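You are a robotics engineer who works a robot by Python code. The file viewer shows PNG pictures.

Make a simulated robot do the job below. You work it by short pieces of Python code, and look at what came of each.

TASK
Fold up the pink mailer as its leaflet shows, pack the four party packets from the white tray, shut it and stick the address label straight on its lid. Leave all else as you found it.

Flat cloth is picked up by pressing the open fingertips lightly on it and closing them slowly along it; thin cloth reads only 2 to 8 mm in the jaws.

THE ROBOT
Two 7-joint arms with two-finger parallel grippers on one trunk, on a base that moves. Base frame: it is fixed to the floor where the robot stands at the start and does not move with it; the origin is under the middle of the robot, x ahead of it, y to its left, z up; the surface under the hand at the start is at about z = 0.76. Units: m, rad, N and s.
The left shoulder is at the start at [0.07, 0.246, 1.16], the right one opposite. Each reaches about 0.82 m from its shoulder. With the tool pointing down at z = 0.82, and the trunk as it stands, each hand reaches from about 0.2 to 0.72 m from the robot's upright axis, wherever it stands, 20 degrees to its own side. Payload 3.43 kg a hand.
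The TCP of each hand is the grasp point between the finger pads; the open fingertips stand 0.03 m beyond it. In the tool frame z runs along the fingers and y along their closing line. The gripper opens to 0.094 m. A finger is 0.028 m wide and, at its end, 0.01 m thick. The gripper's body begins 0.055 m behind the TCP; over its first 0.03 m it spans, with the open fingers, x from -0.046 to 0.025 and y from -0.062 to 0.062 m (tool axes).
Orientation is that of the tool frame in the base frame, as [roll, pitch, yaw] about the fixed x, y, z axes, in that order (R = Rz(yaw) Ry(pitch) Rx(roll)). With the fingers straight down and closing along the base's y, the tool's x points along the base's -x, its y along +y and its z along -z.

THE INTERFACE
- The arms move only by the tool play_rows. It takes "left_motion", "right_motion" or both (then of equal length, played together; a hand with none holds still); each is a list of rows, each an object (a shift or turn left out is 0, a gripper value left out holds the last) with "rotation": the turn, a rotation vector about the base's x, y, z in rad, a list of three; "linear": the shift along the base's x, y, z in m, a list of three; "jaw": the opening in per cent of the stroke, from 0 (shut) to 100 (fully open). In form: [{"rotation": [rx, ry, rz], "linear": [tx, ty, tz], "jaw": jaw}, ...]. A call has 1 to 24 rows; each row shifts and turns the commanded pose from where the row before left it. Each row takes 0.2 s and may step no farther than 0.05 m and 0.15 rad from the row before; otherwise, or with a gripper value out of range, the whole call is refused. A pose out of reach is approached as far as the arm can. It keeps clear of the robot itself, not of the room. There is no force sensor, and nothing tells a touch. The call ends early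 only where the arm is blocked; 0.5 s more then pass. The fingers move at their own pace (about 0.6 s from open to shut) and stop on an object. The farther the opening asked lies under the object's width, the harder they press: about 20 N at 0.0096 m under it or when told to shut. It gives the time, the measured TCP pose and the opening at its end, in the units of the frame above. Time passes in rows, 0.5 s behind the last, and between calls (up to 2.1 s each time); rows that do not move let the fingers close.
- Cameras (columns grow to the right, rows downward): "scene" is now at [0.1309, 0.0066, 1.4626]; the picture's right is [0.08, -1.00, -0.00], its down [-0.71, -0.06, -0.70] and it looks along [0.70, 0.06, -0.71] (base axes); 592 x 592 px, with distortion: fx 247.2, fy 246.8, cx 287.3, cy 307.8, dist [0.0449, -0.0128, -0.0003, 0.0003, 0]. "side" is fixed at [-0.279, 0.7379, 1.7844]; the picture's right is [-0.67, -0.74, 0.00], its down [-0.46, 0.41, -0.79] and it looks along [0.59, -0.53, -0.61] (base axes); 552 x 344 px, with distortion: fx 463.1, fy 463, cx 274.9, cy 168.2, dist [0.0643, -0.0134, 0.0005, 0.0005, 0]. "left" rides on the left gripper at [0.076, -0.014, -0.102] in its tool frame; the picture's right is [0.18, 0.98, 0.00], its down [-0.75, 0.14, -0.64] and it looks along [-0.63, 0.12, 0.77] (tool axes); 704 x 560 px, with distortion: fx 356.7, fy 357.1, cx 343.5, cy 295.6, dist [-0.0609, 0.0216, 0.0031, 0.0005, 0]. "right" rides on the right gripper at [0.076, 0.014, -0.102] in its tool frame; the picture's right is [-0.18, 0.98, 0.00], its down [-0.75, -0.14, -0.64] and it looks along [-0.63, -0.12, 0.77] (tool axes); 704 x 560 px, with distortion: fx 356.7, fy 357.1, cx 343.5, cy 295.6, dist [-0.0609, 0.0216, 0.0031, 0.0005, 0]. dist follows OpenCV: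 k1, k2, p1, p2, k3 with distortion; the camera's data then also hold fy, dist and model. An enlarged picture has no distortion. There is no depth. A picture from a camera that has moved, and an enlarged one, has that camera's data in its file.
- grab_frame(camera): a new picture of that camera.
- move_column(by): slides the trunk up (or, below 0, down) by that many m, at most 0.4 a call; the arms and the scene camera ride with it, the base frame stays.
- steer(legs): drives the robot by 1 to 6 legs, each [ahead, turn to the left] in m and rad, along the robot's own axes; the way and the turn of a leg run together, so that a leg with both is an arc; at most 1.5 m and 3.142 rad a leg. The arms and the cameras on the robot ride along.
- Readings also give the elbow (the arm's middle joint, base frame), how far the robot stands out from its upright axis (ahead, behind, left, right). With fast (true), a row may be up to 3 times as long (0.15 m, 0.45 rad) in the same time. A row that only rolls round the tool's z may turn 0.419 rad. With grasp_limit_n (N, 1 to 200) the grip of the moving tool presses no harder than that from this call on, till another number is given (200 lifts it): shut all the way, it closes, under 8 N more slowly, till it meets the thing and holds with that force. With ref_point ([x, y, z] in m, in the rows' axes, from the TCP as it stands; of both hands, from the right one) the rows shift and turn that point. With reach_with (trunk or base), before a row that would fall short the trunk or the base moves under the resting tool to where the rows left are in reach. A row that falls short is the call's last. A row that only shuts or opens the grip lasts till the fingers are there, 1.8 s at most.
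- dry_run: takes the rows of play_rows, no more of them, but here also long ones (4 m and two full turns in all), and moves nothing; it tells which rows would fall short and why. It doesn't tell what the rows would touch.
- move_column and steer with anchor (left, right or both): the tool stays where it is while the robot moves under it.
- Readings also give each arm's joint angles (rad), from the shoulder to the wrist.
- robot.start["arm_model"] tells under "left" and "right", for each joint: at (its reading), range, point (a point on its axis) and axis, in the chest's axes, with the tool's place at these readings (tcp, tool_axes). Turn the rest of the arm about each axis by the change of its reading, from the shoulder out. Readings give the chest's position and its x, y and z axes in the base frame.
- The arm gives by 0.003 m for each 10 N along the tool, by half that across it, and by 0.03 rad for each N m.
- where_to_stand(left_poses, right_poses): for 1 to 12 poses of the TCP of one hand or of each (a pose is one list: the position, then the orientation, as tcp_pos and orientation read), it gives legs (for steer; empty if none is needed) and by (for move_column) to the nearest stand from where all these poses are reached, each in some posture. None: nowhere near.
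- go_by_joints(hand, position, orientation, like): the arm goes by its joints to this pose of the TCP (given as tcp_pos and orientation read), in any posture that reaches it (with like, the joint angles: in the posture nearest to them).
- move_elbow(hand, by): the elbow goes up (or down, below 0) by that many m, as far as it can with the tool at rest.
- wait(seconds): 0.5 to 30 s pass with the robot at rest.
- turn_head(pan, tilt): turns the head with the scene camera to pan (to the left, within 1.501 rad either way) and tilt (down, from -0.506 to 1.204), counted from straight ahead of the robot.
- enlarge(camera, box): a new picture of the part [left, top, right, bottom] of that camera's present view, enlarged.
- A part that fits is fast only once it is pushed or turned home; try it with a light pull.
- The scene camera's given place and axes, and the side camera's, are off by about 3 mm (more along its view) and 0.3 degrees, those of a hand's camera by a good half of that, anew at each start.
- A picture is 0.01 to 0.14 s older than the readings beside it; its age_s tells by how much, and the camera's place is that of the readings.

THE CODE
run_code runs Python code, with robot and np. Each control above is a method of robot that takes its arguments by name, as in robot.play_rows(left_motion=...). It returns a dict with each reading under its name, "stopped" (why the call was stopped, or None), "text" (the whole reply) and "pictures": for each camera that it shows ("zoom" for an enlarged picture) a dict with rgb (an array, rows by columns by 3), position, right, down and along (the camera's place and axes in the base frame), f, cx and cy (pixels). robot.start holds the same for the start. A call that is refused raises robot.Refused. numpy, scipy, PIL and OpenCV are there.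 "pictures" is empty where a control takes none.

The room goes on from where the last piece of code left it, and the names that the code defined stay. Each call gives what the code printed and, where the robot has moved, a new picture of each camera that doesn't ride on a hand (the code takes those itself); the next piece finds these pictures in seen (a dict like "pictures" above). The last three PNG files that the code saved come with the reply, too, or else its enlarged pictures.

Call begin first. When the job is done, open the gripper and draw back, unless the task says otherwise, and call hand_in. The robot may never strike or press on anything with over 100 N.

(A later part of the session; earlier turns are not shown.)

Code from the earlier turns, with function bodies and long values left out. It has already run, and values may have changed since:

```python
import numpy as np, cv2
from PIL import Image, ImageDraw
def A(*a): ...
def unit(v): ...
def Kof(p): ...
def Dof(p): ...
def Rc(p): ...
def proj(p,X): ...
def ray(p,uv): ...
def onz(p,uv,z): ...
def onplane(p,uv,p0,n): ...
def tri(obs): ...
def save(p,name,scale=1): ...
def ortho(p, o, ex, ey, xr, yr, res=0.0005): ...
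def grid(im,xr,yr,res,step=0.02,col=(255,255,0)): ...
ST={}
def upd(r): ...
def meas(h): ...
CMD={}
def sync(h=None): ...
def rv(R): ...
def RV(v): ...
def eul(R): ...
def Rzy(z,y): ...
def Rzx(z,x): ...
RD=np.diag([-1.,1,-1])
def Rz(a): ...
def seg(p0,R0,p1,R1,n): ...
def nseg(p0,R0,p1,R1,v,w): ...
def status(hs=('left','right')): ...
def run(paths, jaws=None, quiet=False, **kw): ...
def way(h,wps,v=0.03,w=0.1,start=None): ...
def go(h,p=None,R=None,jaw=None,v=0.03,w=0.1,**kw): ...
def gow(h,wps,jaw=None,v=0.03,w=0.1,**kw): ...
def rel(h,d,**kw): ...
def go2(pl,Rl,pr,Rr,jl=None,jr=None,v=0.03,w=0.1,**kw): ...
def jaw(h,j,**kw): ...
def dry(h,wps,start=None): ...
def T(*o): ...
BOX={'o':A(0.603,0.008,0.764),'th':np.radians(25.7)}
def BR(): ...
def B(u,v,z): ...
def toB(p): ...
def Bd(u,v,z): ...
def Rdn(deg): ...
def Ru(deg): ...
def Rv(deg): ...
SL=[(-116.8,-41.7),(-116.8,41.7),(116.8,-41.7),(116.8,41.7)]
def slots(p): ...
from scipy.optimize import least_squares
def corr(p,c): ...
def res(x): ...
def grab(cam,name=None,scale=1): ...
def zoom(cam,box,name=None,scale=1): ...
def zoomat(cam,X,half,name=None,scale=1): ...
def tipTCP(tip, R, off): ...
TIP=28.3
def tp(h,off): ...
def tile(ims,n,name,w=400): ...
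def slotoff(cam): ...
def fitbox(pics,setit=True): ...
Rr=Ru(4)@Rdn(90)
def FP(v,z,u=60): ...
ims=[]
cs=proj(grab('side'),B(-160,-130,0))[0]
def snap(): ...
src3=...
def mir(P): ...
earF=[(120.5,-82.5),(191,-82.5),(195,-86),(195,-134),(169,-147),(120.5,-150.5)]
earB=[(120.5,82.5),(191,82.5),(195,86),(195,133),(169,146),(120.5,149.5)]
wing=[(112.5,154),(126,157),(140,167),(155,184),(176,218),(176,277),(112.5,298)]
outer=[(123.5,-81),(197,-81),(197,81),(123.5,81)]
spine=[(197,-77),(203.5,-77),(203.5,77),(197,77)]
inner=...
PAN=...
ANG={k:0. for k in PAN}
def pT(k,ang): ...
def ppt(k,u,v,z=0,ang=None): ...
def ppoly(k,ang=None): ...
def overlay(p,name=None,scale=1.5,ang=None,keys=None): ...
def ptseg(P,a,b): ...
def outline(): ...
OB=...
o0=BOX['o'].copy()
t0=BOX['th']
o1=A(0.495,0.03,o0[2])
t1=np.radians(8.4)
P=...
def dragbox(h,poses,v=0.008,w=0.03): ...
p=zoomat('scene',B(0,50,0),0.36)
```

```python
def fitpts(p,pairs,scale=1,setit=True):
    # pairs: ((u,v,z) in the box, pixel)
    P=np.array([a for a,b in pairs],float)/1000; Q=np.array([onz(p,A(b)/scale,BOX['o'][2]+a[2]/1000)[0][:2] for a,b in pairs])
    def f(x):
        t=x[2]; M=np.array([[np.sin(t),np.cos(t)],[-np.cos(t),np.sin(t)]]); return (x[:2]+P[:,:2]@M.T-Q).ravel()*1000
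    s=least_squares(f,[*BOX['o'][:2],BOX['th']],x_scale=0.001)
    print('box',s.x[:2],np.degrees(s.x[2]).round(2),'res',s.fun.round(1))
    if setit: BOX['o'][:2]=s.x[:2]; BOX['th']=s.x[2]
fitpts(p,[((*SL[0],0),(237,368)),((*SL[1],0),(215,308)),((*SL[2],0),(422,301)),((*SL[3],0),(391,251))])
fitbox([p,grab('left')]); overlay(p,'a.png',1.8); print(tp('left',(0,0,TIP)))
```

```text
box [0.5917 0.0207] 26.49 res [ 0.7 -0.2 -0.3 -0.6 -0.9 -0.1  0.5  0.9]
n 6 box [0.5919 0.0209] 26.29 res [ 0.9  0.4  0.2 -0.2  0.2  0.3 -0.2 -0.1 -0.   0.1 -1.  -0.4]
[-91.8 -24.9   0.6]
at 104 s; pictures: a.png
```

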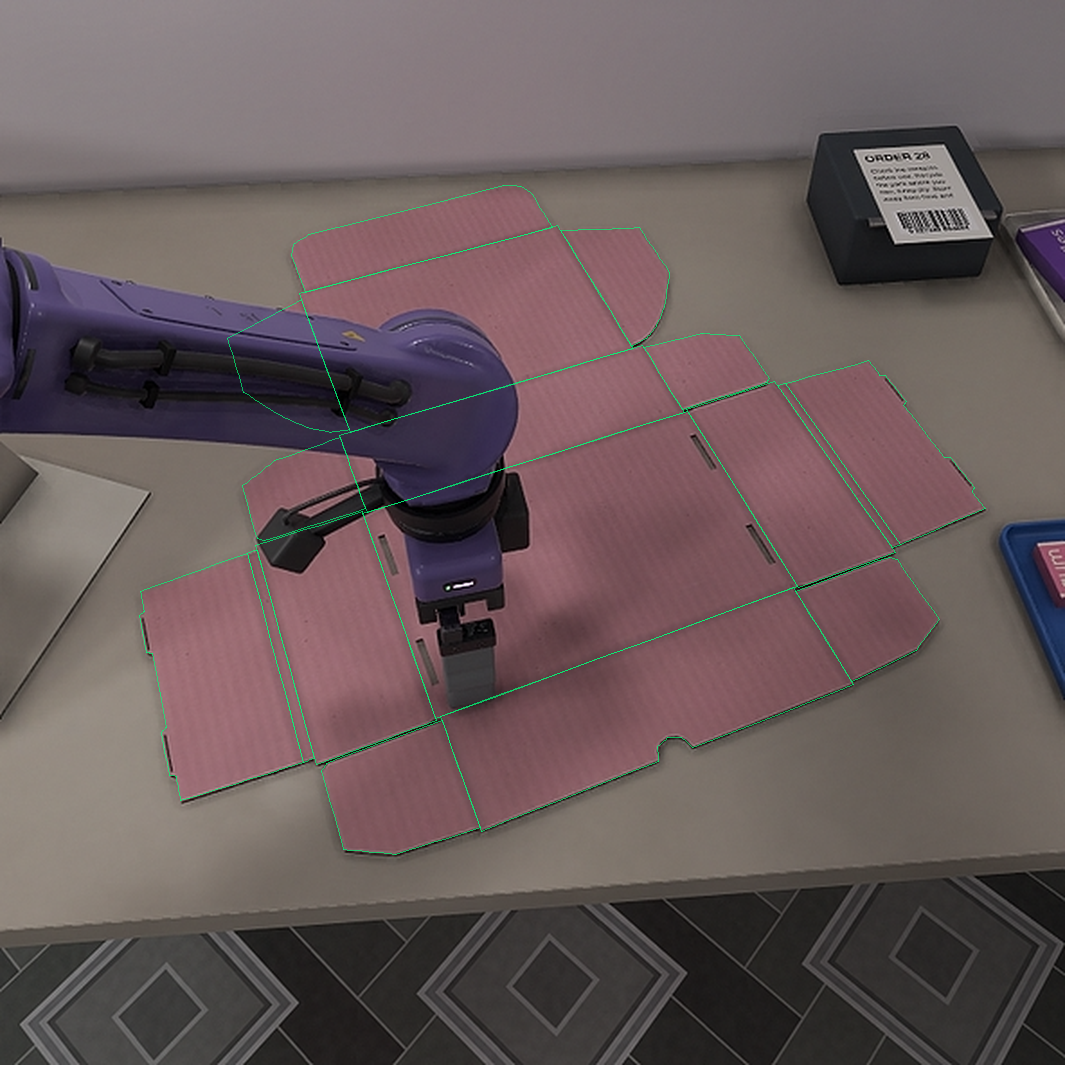

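```python
rel('left',[0,0,0.015],quiet=True); go('left',B(-65,0,40),Rdn(-90),jaw=100,quiet=True)
go('left',B(-65,0,23),v=0.004,quiet=True)
Rr=Ru(2.5)@Rdn(90)
def FP(v,z,u=55): return (tipTCP(B(u,v,z),Rr,(0,47,TIP)),Rr)
gow('right',[FP(-158,120)],quiet=True)
gow('right',[FP(-158,3)],v=0.015,quiet=True)
gow('right',[FP(-158,-2.8),FP(-151.5,-2.8)],v=0.002,quiet=True)
ims=[]
cs=proj(grab('side'),B(-160,-130,0))[0]
def snap():
    ims.append(zoom('side',[cs[0]-35,cs[1]-30,cs[0]+35,cs[1]+20])['rgb']); o=ST['right_opening']*500; print(o,tp('right',(0,o,TIP)),tp('left',(0,0,TIP)),slotoff('right'))
snap()
jaw('right',0,grasp_limit_n=4,quiet=True); snap()
path=[FP(-151.5,z) for z in [-1,1,4,8,12,16]]
run({'right':path},quiet=True); snap()
tile(ims,3,'a.png')
grab('right','b.png',1.3)
```

```text
46.9 [  55.6 -153.4   -0.5] [-65.    0.9   0.7] {2: array([ 0.6, -0.7])}
39.25 [  58.1 -148.5   -1.3] [-65.1   0.1   0.1] {2: array([-0.2,  5.5])}
20.6 [  56.  -125.3   17.5] [-65.1   0.1   0.1] {2: array([-0.3,  5.8])}
at 124 s; pictures: scene, side, a.png, b.png
```

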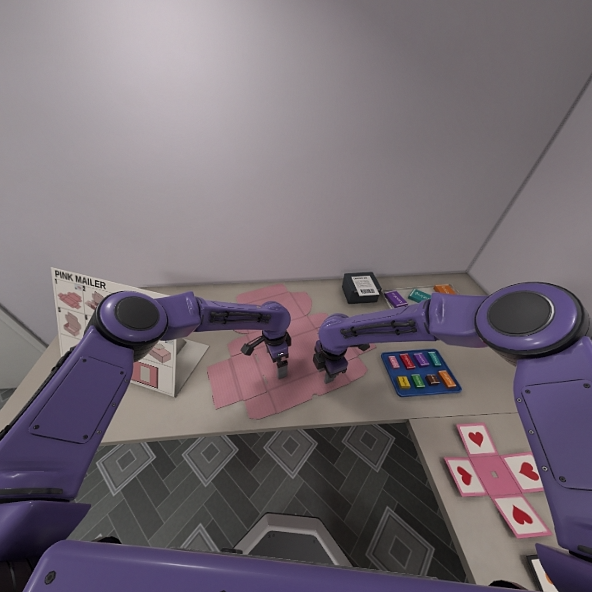

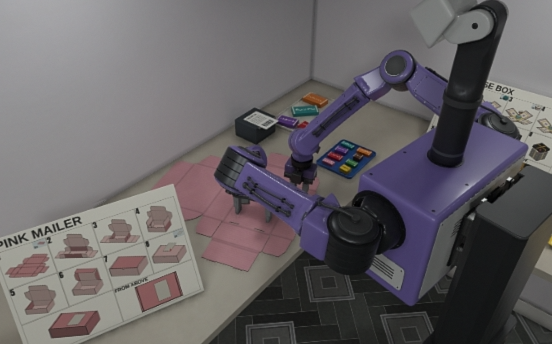

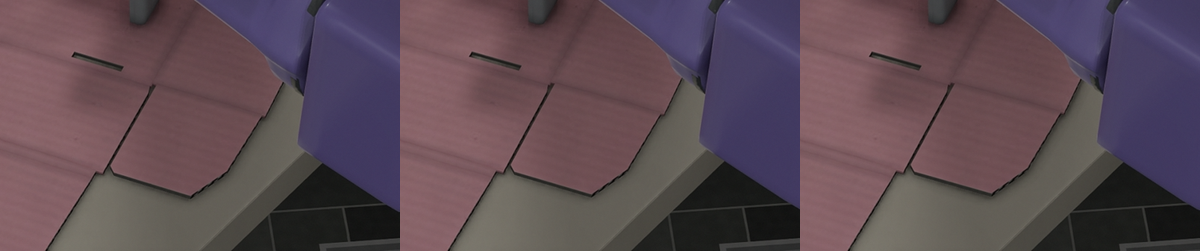

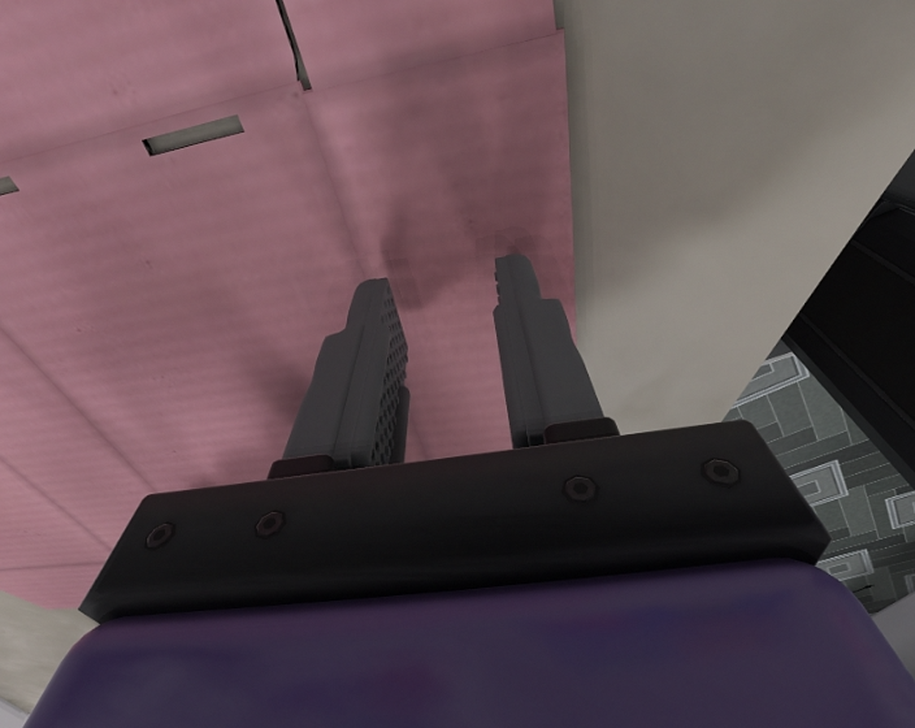

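```python
run({'right':way('right',[CMD['right'][0]+A(0,0,0.08)])},{'right':100},grasp_limit_n=200,quiet=True)
rel('left',[0,0,0.08],quiet=True)
p=zoomat('scene',B(0,50,0),0.36); fitbox([grab('left'),grab('right'),p])
sc=grab('scene'); sd=grab('side')
z1=zoom('scene',[140,270,220,350],'a.png'); z2=zoom('side',[140,160,220,240],'b.png')
RL=Ru(-3)@Rdn(-90); RR=Ru(-3)@Rdn(90)
print(BR().T@RL, BR().T@RR)
print(dry('right',[(tipTCP(B(235,82,0),RR,(0,-47,TIP)),RR)]))
print(dry('left',[(tipTCP(B(-235,82,0),RL,(0,47,TIP)),RL)]))
print(tri([(sc,(176.5,297.5)),(sd,(173,184))]),tri([(sc,(174,394)),(sd,(204,289))]))
```

```text
n 7 box [0.5941 0.0229] 27.77 res [ 1.4  0.9  0.5  1.2 -1.2 -0.4  0.3 -0.4 -0.4  0.   0.  -0.8 -0.7 -0.6]
[[-1.     -0.      0.    ]
 [-0.      0.9986 -0.0523]
 [ 0.     -0.0523 -0.9986]] [[ 1.     -0.      0.    ]
 [-0.     -0.9986 -0.0523]
 [ 0.      0.0523 -0.9986]]
right hand would fall short: row 1 (row 1: the arm is stretched; short by 0.082 m and 0.035 rad; no clear posture reaches the last pose from here; it does with the base 0.1 m ahead and 0.0 to the left and the trunk moved by -0.15; with reach_with the robot looks for a place from which the rows are in reach)
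every row is in reach
(array([0.5686, 0.3266, 1.0313]), array([0.002, 0.002])) (array([0.4293, 0.3596, 0.7752]), array([0.004, 0.004]))
at 128 s; pictures: scene, side, a.png, b.png
```

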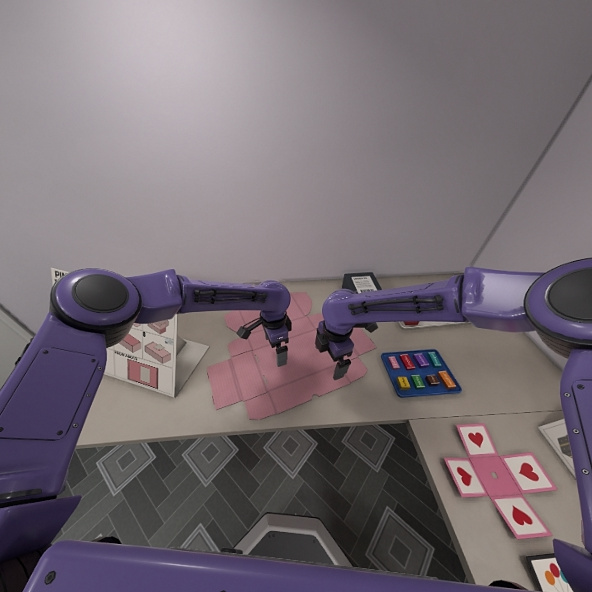

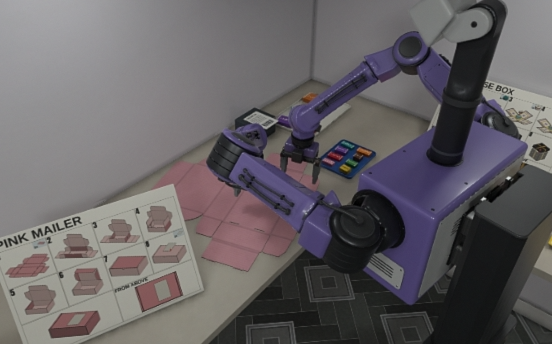

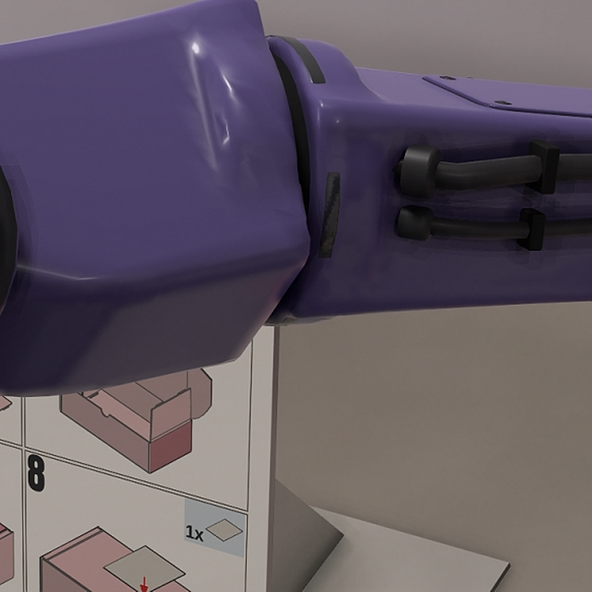

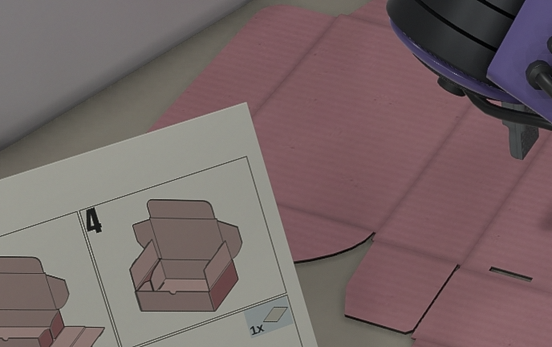

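```python
go2([0.42,0.10,1.02],Rz(np.radians(-45))@RD,[0.42,-0.18,1.02],Rz(np.radians(60))@RD)
r=upd(robot.steer(legs=[[0,0.146],[0.08,0]])); print(r['text'])
r=upd(robot.move_column(by=-0.10)); print(r['text'])
r=upd(robot.turn_head(pan=-0.05,tilt=0.92)); sync(); print(r['stopped'])
```

```text
left pos [0.419  0.1009 1.0207] err mm [-1.   0.9  0.7] rot err [-0.005  0.002 -0.   ] open 0.0939 q [2.426, 0.492, 0.834, 2.032, -0.586, -1.293, 0.674] elb [0.2577, 0.3674, 1.3457]
right pos [ 0.4197 -0.1816  1.0216] err mm [-0.3 -1.6  1.6] rot err [0.003 0.003 0.003] open 0.0936 q [2.733, 0.445, 0.433, 2.117, -0.415, -1.093, -0.007] elb [0.1987, -0.3605, 1.3947]
t: 134.1
left_tcp_pos: [0.4783, 0.1724, 1.0207]
left_orientation: [-3.14, 0.001, 2.5]
left_opening: 0.0939
left_joint angles: [2.428, 0.489, 0.834, 2.032, -0.586, -1.292, 0.675]
left_elbow: [0.283, 0.4072, 1.347]
right_tcp_pos: [0.5206, -0.1073, 1.0199]
right_orientation: [3.137, -0.002, -1.946]
right_opening: 0.0936
right_joint angles: [2.735, 0.447, 0.431, 2.117, -0.415, -1.093, -0.009]
right_elbow: [0.328, -0.3176, 1.392]
trunk travel left (down, up): [-0.739, 0.101]
robot x, y, heading: [0.0767, 0.0122, 0.144]
stands out: [0.482, 0.272, 0.437, 0.433]
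chest position: [0.0793, 0.0123, 1.1586]
chest axes: [[0.9893, 0.1458, -0.0012], [-0.1458, 0.9893, 0.0], [0.0011, 0.0002, 1.0]]
head pan, tilt: [0.084, 0.792]
t: 135.9
left_tcp_pos: [0.4775, 0.1729, 0.9212]
left_orientation: [-3.14, 0.002, 2.5]
left_opening: 0.0939
left_joint angles: [2.428, 0.49, 0.838, 2.032, -0.586, -1.295, 0.677]
left_elbow: [0.2813, 0.4099, 1.248]
right_tcp_pos: [0.518, -0.1076, 0.9213]
right_orientation: [3.139, 0.0, -1.946]
right_opening: 0.0936
right_joint angles: [2.735, 0.447, 0.429, 2.119, -0.415, -1.091, -0.01]
right_elbow: [0.3295, -0.3155, 1.2943]
trunk travel left (down, up): [-0.639, 0.201]
robot x, y, heading: [0.0767, 0.0122, 0.144]
stands out: [0.48, 0.272, 0.438, 0.433]
chest position: [0.0773, 0.0109, 1.0594]
chest axes: [[0.9893, 0.1458, 0.0002], [-0.1458, 0.9893, 0.0], [-0.0002, 0.0, 1.0]]
head pan, tilt: [0.084, 0.792]
None
at 137 s; pictures: scene, side
```

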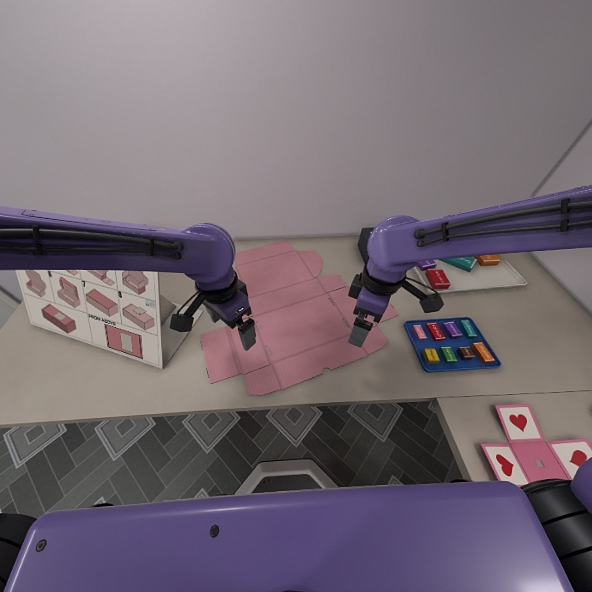

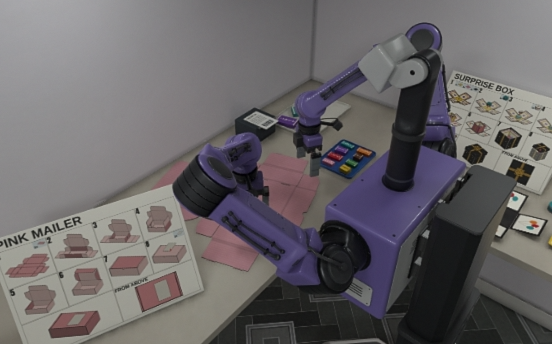

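```python
LEAF=[A(0.43,0.36,0.765),A(0.569,0.327,1.031),A(0.66,0.72,1.031)]
def segd(a,b,c,d):
    S=a+(b-a)*np.linspace(0,1,30)[:,None]; T_=c+(d-c)*np.linspace(0,1,30)[:,None]
    return np.linalg.norm(S[:,None]-T_[None],axis=2).min()
def clear():
    p,R=meas('left'); w=p-R[:,2]*0.19; e=A(ST['left_elbow']); c=p+R@A(0.076,-0.014,-0.102)
    f=lambda a,b: round(min(segd(a,b,LEAF[0],LEAF[1]),segd(a,b,LEAF[1],LEAF[2])),3)
    print('leaflet: forearm',f(e,w),'tool',f(p,w),'cam',f(c,c))
def trim(h,g=0.7):
    p,R=meas(h); c,Q=CMD[h]; CMD[h]=(c+g*(p-c),RV(g*rv(R@Q.T))@Q)
r=upd(robot.move_elbow(hand='left',by=0.06)); print(r['stopped'],ST['left_elbow'],ST['left_joint angles']); sync('left')
RL=Ru(-3)@Rdn(-90); RR=Ru(-3)@Rdn(90)
go2(tipTCP(B(-155,153,100),RL,(0,47,TIP))+A(-0.04,-0.03,0),RL,tipTCP(B(155,153,100),RR,(0,-47,TIP)),RR,jl=100,jr=100); clear()
go2(tipTCP(B(-155,153,25),RL,(0,47,TIP)),RL,tipTCP(B(155,153,25),RR,(0,-47,TIP)),RR,v=0.015); clear()
overlay(grab('left'),'a.png',1.3); overlay(grab('right'),'b.png',1.3)
```

```text
None [0.2542, 0.3348, 1.3039] [2.67, 0.216, 0.572, 2.032, -0.276, -1.03, 0.318]
left pos [0.5765 0.1815 0.8944] err mm [-0.6  1.3 -0.2] rot err [-0.002 -0.001  0.002] open 0.0939 q [2.309, 0.216, 0.651, 1.585, -0.314, -1.246, -0.15] elb [0.3279, 0.3434, 1.2369]
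right pos [ 0.7617 -0.0641  0.8937] err mm [ 0.2  0.  -0.9] rot err [-0.001  0.001  0.002] open 0.0936 q [1.864, 0.122, 0.77, 0.658, -0.246, -1.737, -1.038] elb [0.4659, -0.1957, 1.1232]
leaflet: forearm 0.141 tool 0.143 cam 0.088
left pos [0.6167 0.2116 0.8186] err mm [-0.4  1.4 -1. ] rot err [-0.001  0.001  0.001] open 0.0939 q [2.086, 0.197, 0.611, 1.384, -0.391, -1.185, -0.265] elb [0.3637, 0.3459, 1.1808]
right pos [ 0.7611 -0.0636  0.8198] err mm [-0.4  0.5  0.2] rot err [-0.001  0.001  0.002] open 0.0936 q [1.745, 0.105, 0.73, 0.639, -0.305, -1.585, -1.108] elb [0.4705, -0.1914, 1.0869]
leaflet: forearm 0.08 tool 0.126 cam 0.083
at 143 s; pictures: scene, side, a.png, b.png
```

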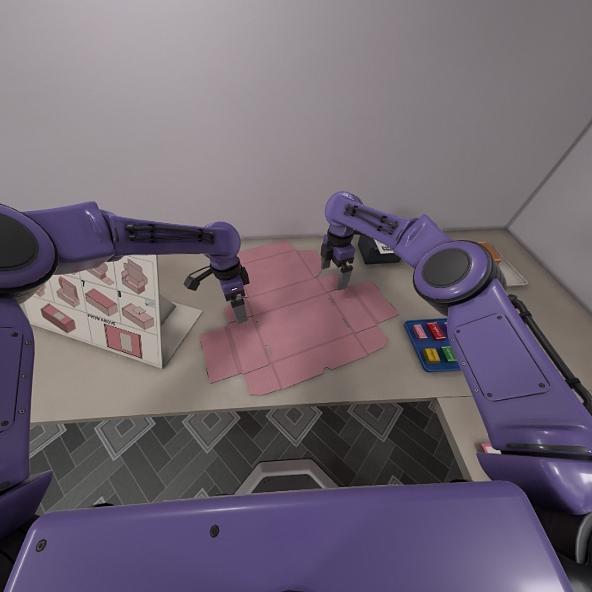

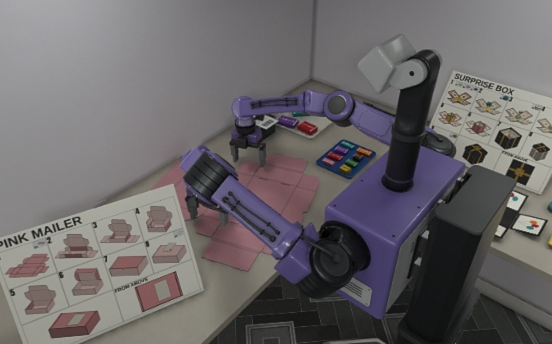

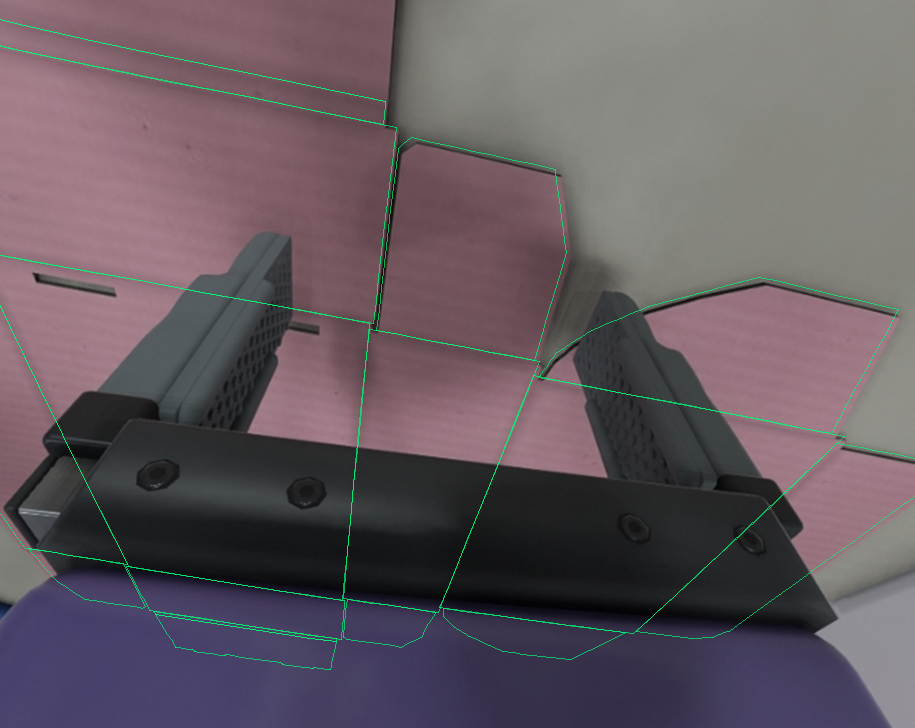

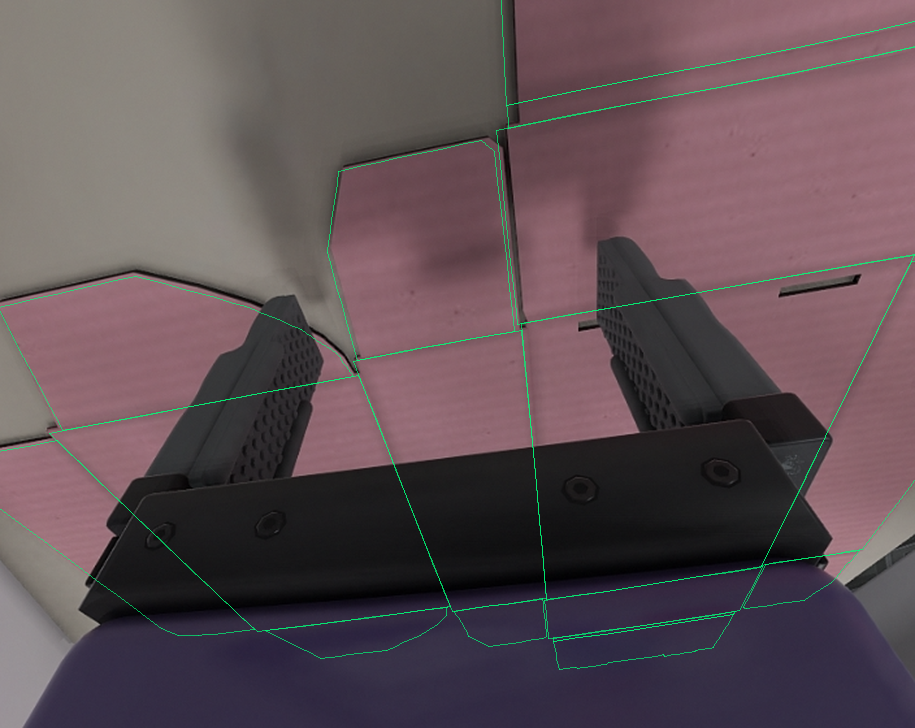

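```python
def hooks(v,z): return (tipTCP(B(-157,v,z),RL,(0,47,TIP)),RL,tipTCP(B(157,v,z),RR,(0,-47,TIP)),RR)
go2(*hooks(152,3),v=0.01,quiet=True); go2(*hooks(152,-2.3),v=0.002,quiet=True)
go2(*hooks(146,-2.3),v=0.002,quiet=True)
print(tp('left',(0,47,TIP)),tp('right',(0,-47,TIP))); clear()
def dragbox2(poses,n):
    o0=BOX['o'].copy(); t0=BOX['th']; P={'left':[],'right':[]}; last=A(o0[0],o0[1],np.degrees(t0))
    for q in poses:
        for i in range(n):
            x,y,t=last+(A(q)-last)*(i+1)/n; Q=Rz(np.radians(t)-t0)
            for h in P: P[h].append((A(x,y,o0[2])+Q@(CMD[h][0]-o0),Q@CMD[h][1]))
        last=A(q)
    ok=run(P); BOX['o']=A(x,y,o0[2]); BOX['th']=np.radians(t); return ok
dragbox2([(0.58,0.029,25.5),(0.55,0.033,18)],8); clear()
p=zoomat('scene',B(0,50,0),0.38); overlay(p,'a.png',1.8)
print(slotoff('left'),slotoff('right'))
```

```text
[-156.9  146.8   -2.1] [156.4 146.2  -1.3]
leaflet: forearm 0.08 tool 0.133 cam 0.092
left pos [0.5977 0.2147 0.7924] err mm [0.6 1.3 0.1] rot err [ 0.005 -0.001  0.007] open 0.0939 q [2.065, 0.216, 0.595, 1.47, -0.49, -1.094, -0.394] elb [0.3656, 0.3491, 1.1751]
right pos [ 0.6945 -0.0851  0.7933] err mm [0.4 0.1 1. ] rot err [-0.001 -0.     0.004] open 0.0936 q [1.948, 0.295, 0.632, 1.225, -0.476, -1.251, -0.873] elb [0.4615, -0.2503, 1.1408]
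leaflet: forearm 0.079 tool 0.126 cam 0.082
{} {}
at 150 s; pictures: scene, side, a.png
```

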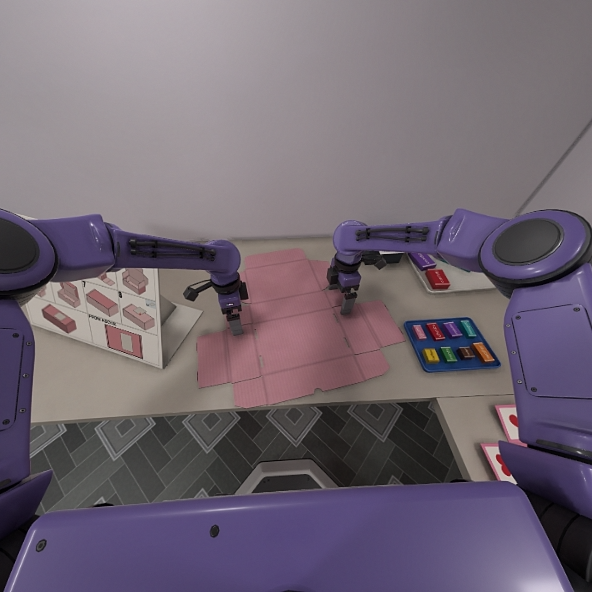

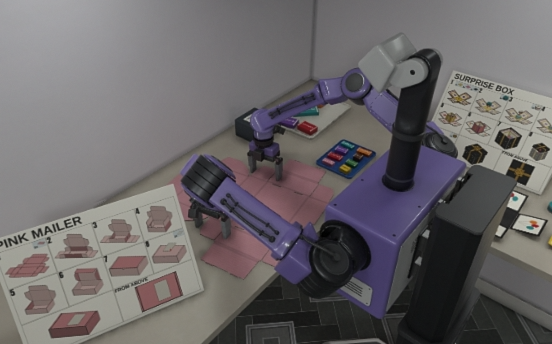

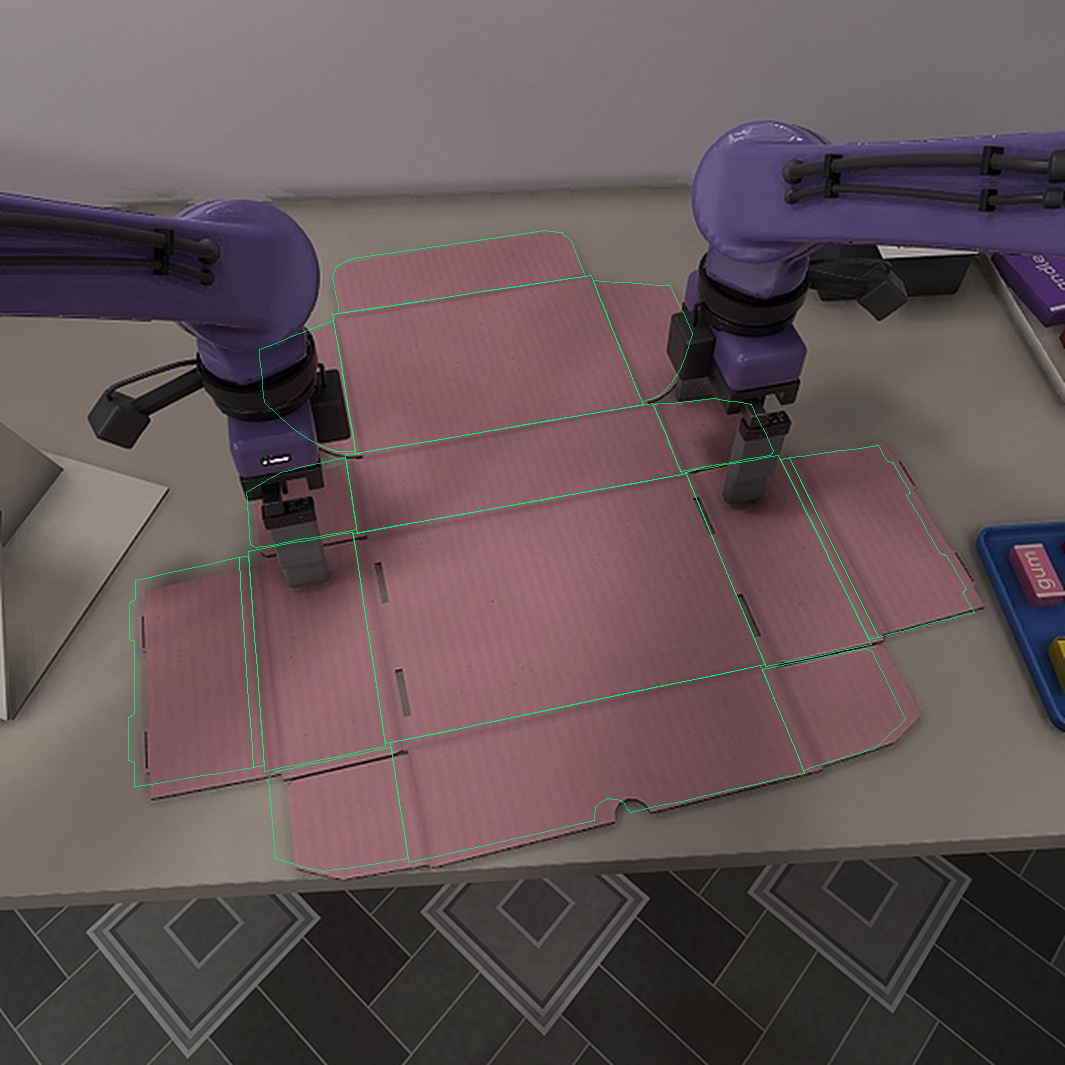

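```python
fitpts(p,[((*SL[0],0),(403,692)),((*SL[1],0),(381,582)),((*SL[2],0),(750,615)),((*SL[3],0),(706,515))],1.8)
fitbox([p]); print(tp('left',(0,47,TIP)),tp('right',(0,-47,TIP)))
dragbox2([(0.52,0.030,13.5),(0.485,0.031,8.4)],8); clear()
p=zoomat('scene',B(0,50,0),0.38); overlay(p,'a.png',1.8)
```

```text
box [0.5491 0.0233] 19.2 res [ 0.3 -0.4  0.2 -0.9  0.   0.7 -0.5  0.7]
n 4 box [0.5494 0.0244] 19.21 res [ 0.7  0.2 -0.7 -0.5  0.2  0.3 -0.3 -0. ]
[-163.3  153.7   -2. ] [151.9 146.4  -1.3]
left pos [0.5671 0.2085 0.7925] err mm [-0.2  0.8  0.2] rot err [ 0.002 -0.002  0.005] open 0.0939 q [2.103, 0.274, 0.625, 1.614, -0.595, -1.068, -0.483] elb [0.3556, 0.3623, 1.1812]
right pos [ 0.6074 -0.1025  0.7934] err mm [0.8 1.3 1.1] rot err [ 0.004 -0.005  0.002] open 0.0936 q [2.192, 0.391, 0.492, 1.712, -0.604, -0.998, -0.59] elb [0.4326, -0.2849, 1.1957]
leaflet: forearm 0.092 tool 0.125 cam 0.074
at 154 s; pictures: scene, side, a.png
```

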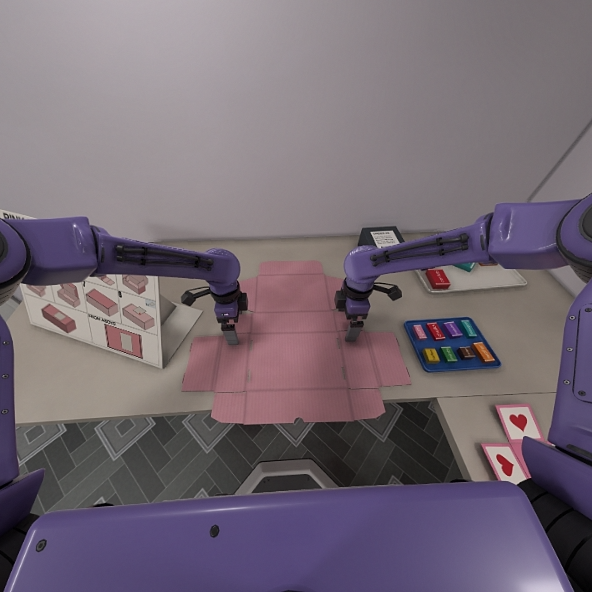

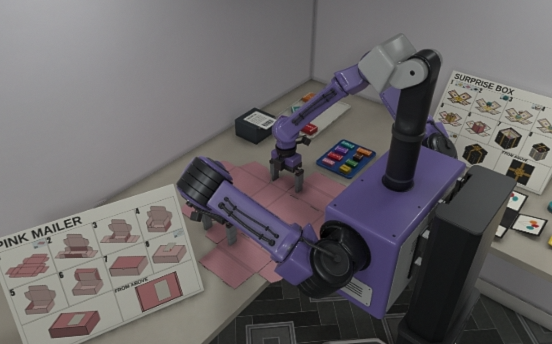

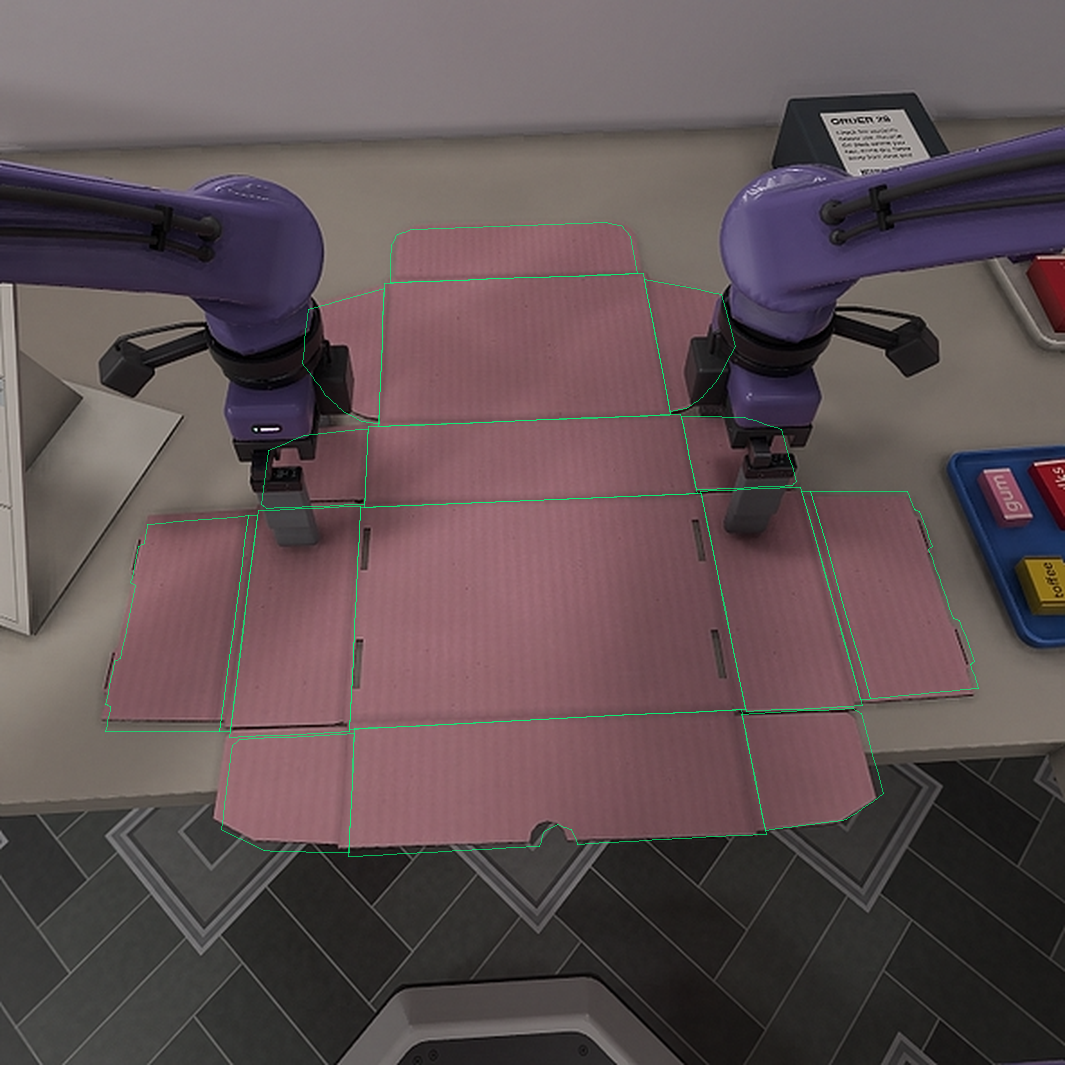

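```python
d=Bd(0,0.004,0)
go2(CMD['left'][0]+d,None,CMD['right'][0]+d,None,quiet=True)
go2(CMD['left'][0]+A(0,-0.02,0.08),None,CMD['right'][0]+A(0,0,0.08),None,quiet=True)
fitbox([grab('left'),grab('right'),zoomat('scene',B(0,0,0),0.2)])
r=upd(robot.move_column(by=0.08)); r=upd(robot.steer(legs=[[-0.12,0]])); print(r['text']); sync()
r=upd(robot.turn_head(pan=-0.05,tilt=0.85)); sync()
Rf=Ru(40)@Rdn(90)
def FA(b,r,u=55): 
    b=np.radians(b); return (tipTCP(B(u,-79.5-r*np.cos(b),-0.9+r*np.sin(b)),Rf,(0,47,TIP)),Rf)
print(dry('right',[FA(-20,85),FA(-20,62),FA(50,55),FA(120,55)]))
```

```text
n 6 box [0.4856 0.0338] 7.22 res [ 1.1  0.2 -0.1  0.3 -0.4 -0.4 -0.7 -0.2  0.2 -0.  -0.1  0.1]
t: 160.3
left_tcp_pos: [0.4547, 0.1721, 0.9501]
left_orientation: [-3.086, -0.001, 1.7]
left_opening: 0.0941
left_joint angles: [2.244, 0.271, 0.693, 1.611, -0.436, -1.251, -0.44]
left_elbow: [0.2166, 0.3434, 1.2959]
right_tcp_pos: [0.4946, -0.1183, 0.95]
right_orientation: [3.09, 0.002, -1.441]
right_opening: 0.0936
right_joint angles: [2.347, 0.431, 0.534, 1.716, -0.459, -1.203, -0.574]
right_elbow: [0.2853, -0.3139, 1.3062]
trunk travel left (down, up): [-0.719, 0.121]
robot x, y, heading: [-0.0369, -0.0052, 0.144]
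stands out: [0.585, 0.272, 0.38, 0.43]
chest position: [-0.039, -0.0043, 1.1388]
chest axes: [[0.9892, 0.1462, -0.0023], [-0.1462, 0.9892, 0.0], [0.0023, 0.0003, 1.0]]
head pan, tilt: [-0.049, 0.918]
every row is in reach
at 161 s; pictures: scene, side, 244_zoom.png
```

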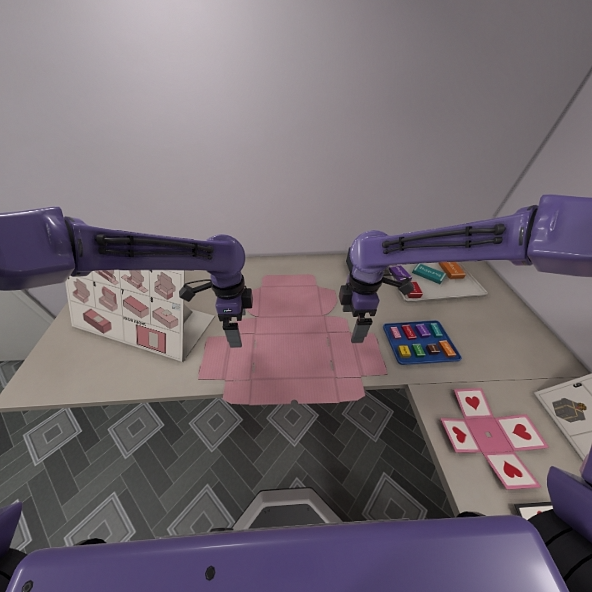

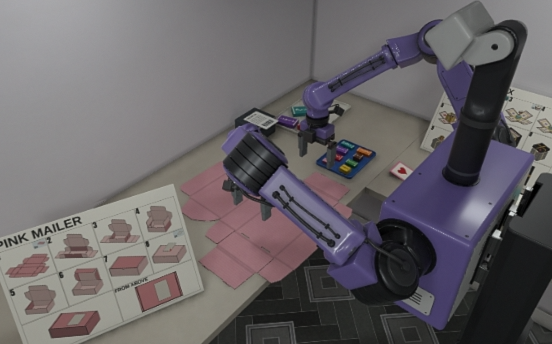

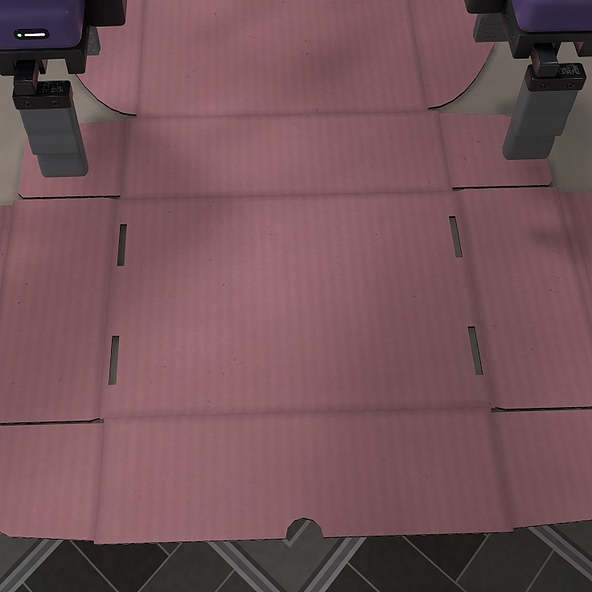

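```python
go('left',B(-60,22,70),Rdn(-90),jaw=70,quiet=True); trim('left')
go('left',B(-60,22,36),v=0.015,quiet=True); go('left',B(-60,22,24),v=0.004); clear()
p0,R0=FA(-14,88)
go('right',p0+A(0,0,0.06),R0,jaw=100); trim('right')
go('right',p0,R0,v=0.015,quiet=True)
go('right',*FA(-18,64),v=0.008,quiet=True)
grab('right','a.png',1.2)
run({'right':[FA(b,r) for b,r in [(-14,62),(-8,61),(-2,60),(5,59),(12,58),(20,57),(28,56),(36,55),(44,55),(52,55),(60,55)]]})
print(slotoff('left'))
p=zoomat('scene',B(0,0,0),0.25); overlay(p,'b.png',1.5,{'front':60})
```

```text
left pos [0.5007 0.0972 0.793 ] err mm [0.8 1.1 5.2] rot err [-0.001 -0.001  0.002] open 0.0664 q [1.796, -0.059, 0.651, 1.171, -0.572, -1.031, -0.466] elb [0.2792, 0.2547, 1.1769]
leaflet: forearm 0.224 tool 0.239 cam 0.174
right pos [ 0.3465 -0.0423  0.8537] err mm [-0.1 -3.1  0.2] rot err [0.003 0.004 0.003] open 0.0936 q [2.318, -0.119, 0.581, 2.41, -2.091, -1.093, 1.524] elb [0.2818, -0.159, 1.3135]
right pos [ 0.4038 -0.0324  0.8619] err mm [-0.3 -0.5 -0.6] rot err [-0.     0.003  0.004] open 0.094 q [2.314, -0.038, 0.531, 2.271, -2.107, -0.946, 1.299] elb [0.2867, -0.1807, 1.316]
{1: array([1. , 0.4])}
at 174 s; pictures: scene, side, a.png, b.png
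```

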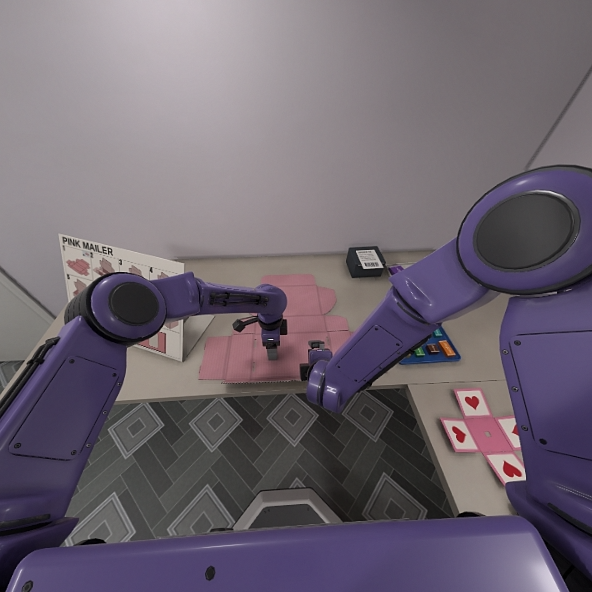

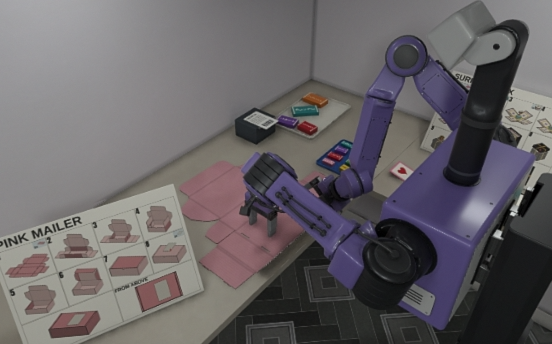

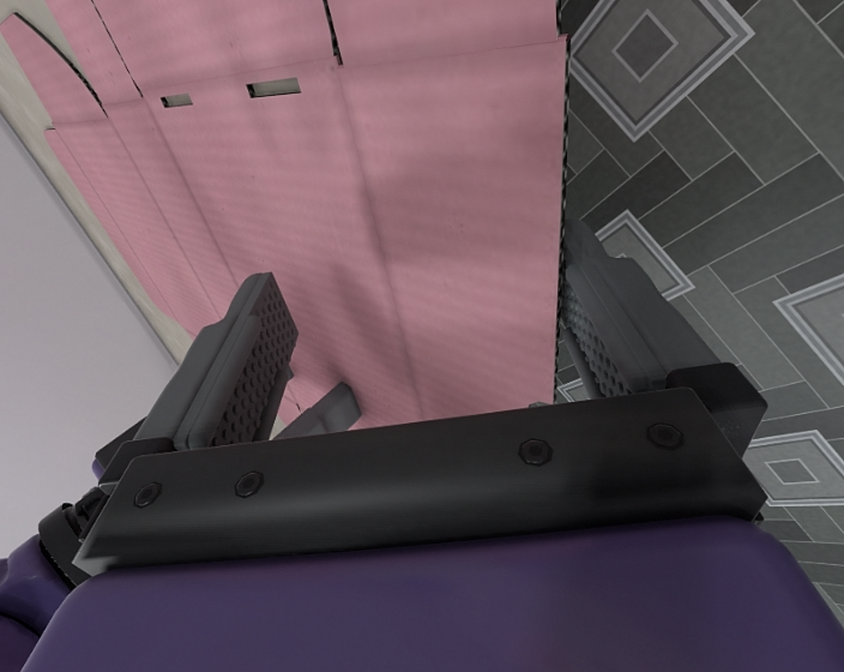

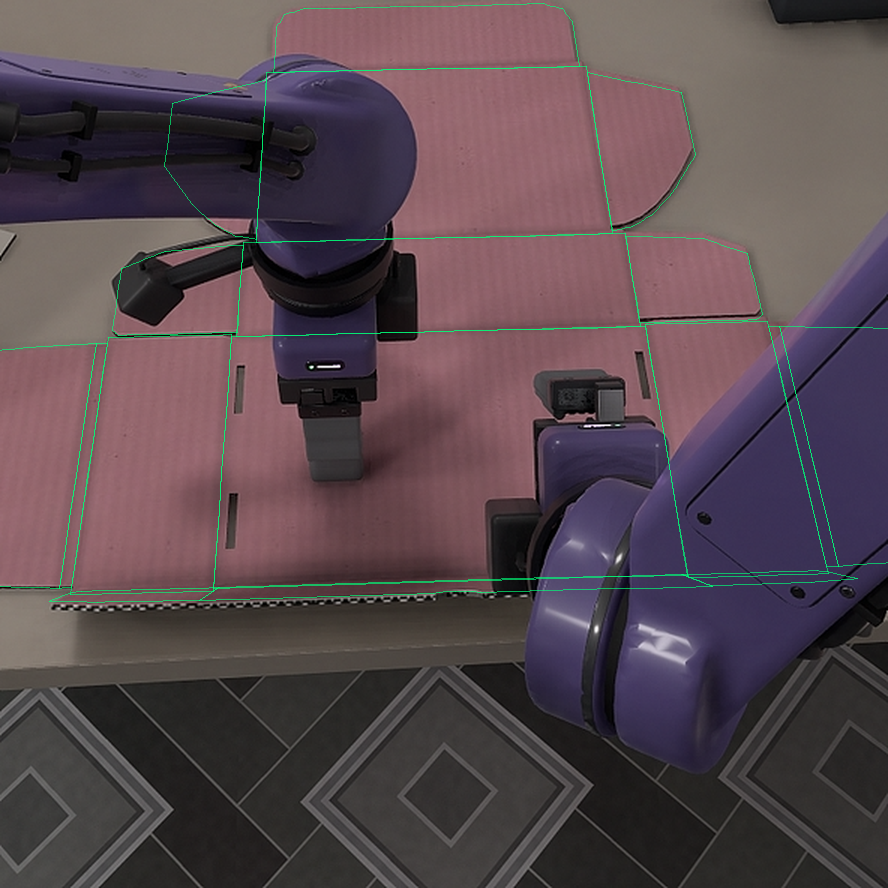

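```python
run({'right':[FA(b,r) for b,r in [(52,55),(44,55),(36,55),(28,56),(20,60),(12,66),(10,80),(10,90)]]},quiet=True)
def fitang(obs,keys,setit=True):
    # obs: (picture, scale, panel, (u,v) on the flat blank, pixel)
    def f(x): 
        a=dict(zip(keys,x)); return np.concatenate([proj(p,B(*ppt(k,*uv,0,a)))[0]-A(px)/s for p,s,k,uv,px in obs])
    s=least_squares(f,[ANG[k] for k in keys]); print(dict(zip(keys,s.x.round(1))),'res px',s.fun.round(1))
    if setit: ANG.update(zip(keys,s.x))
p=zoomat('scene',B(0,0,0),0.25); overlay(p,'b.png',1.5,{'front':30})
pr=grab('right'); overlay(pr,'a.png',1.3,{'front':30})
```

```text
at 176 s; pictures: scene, side, b.png, a.png
```

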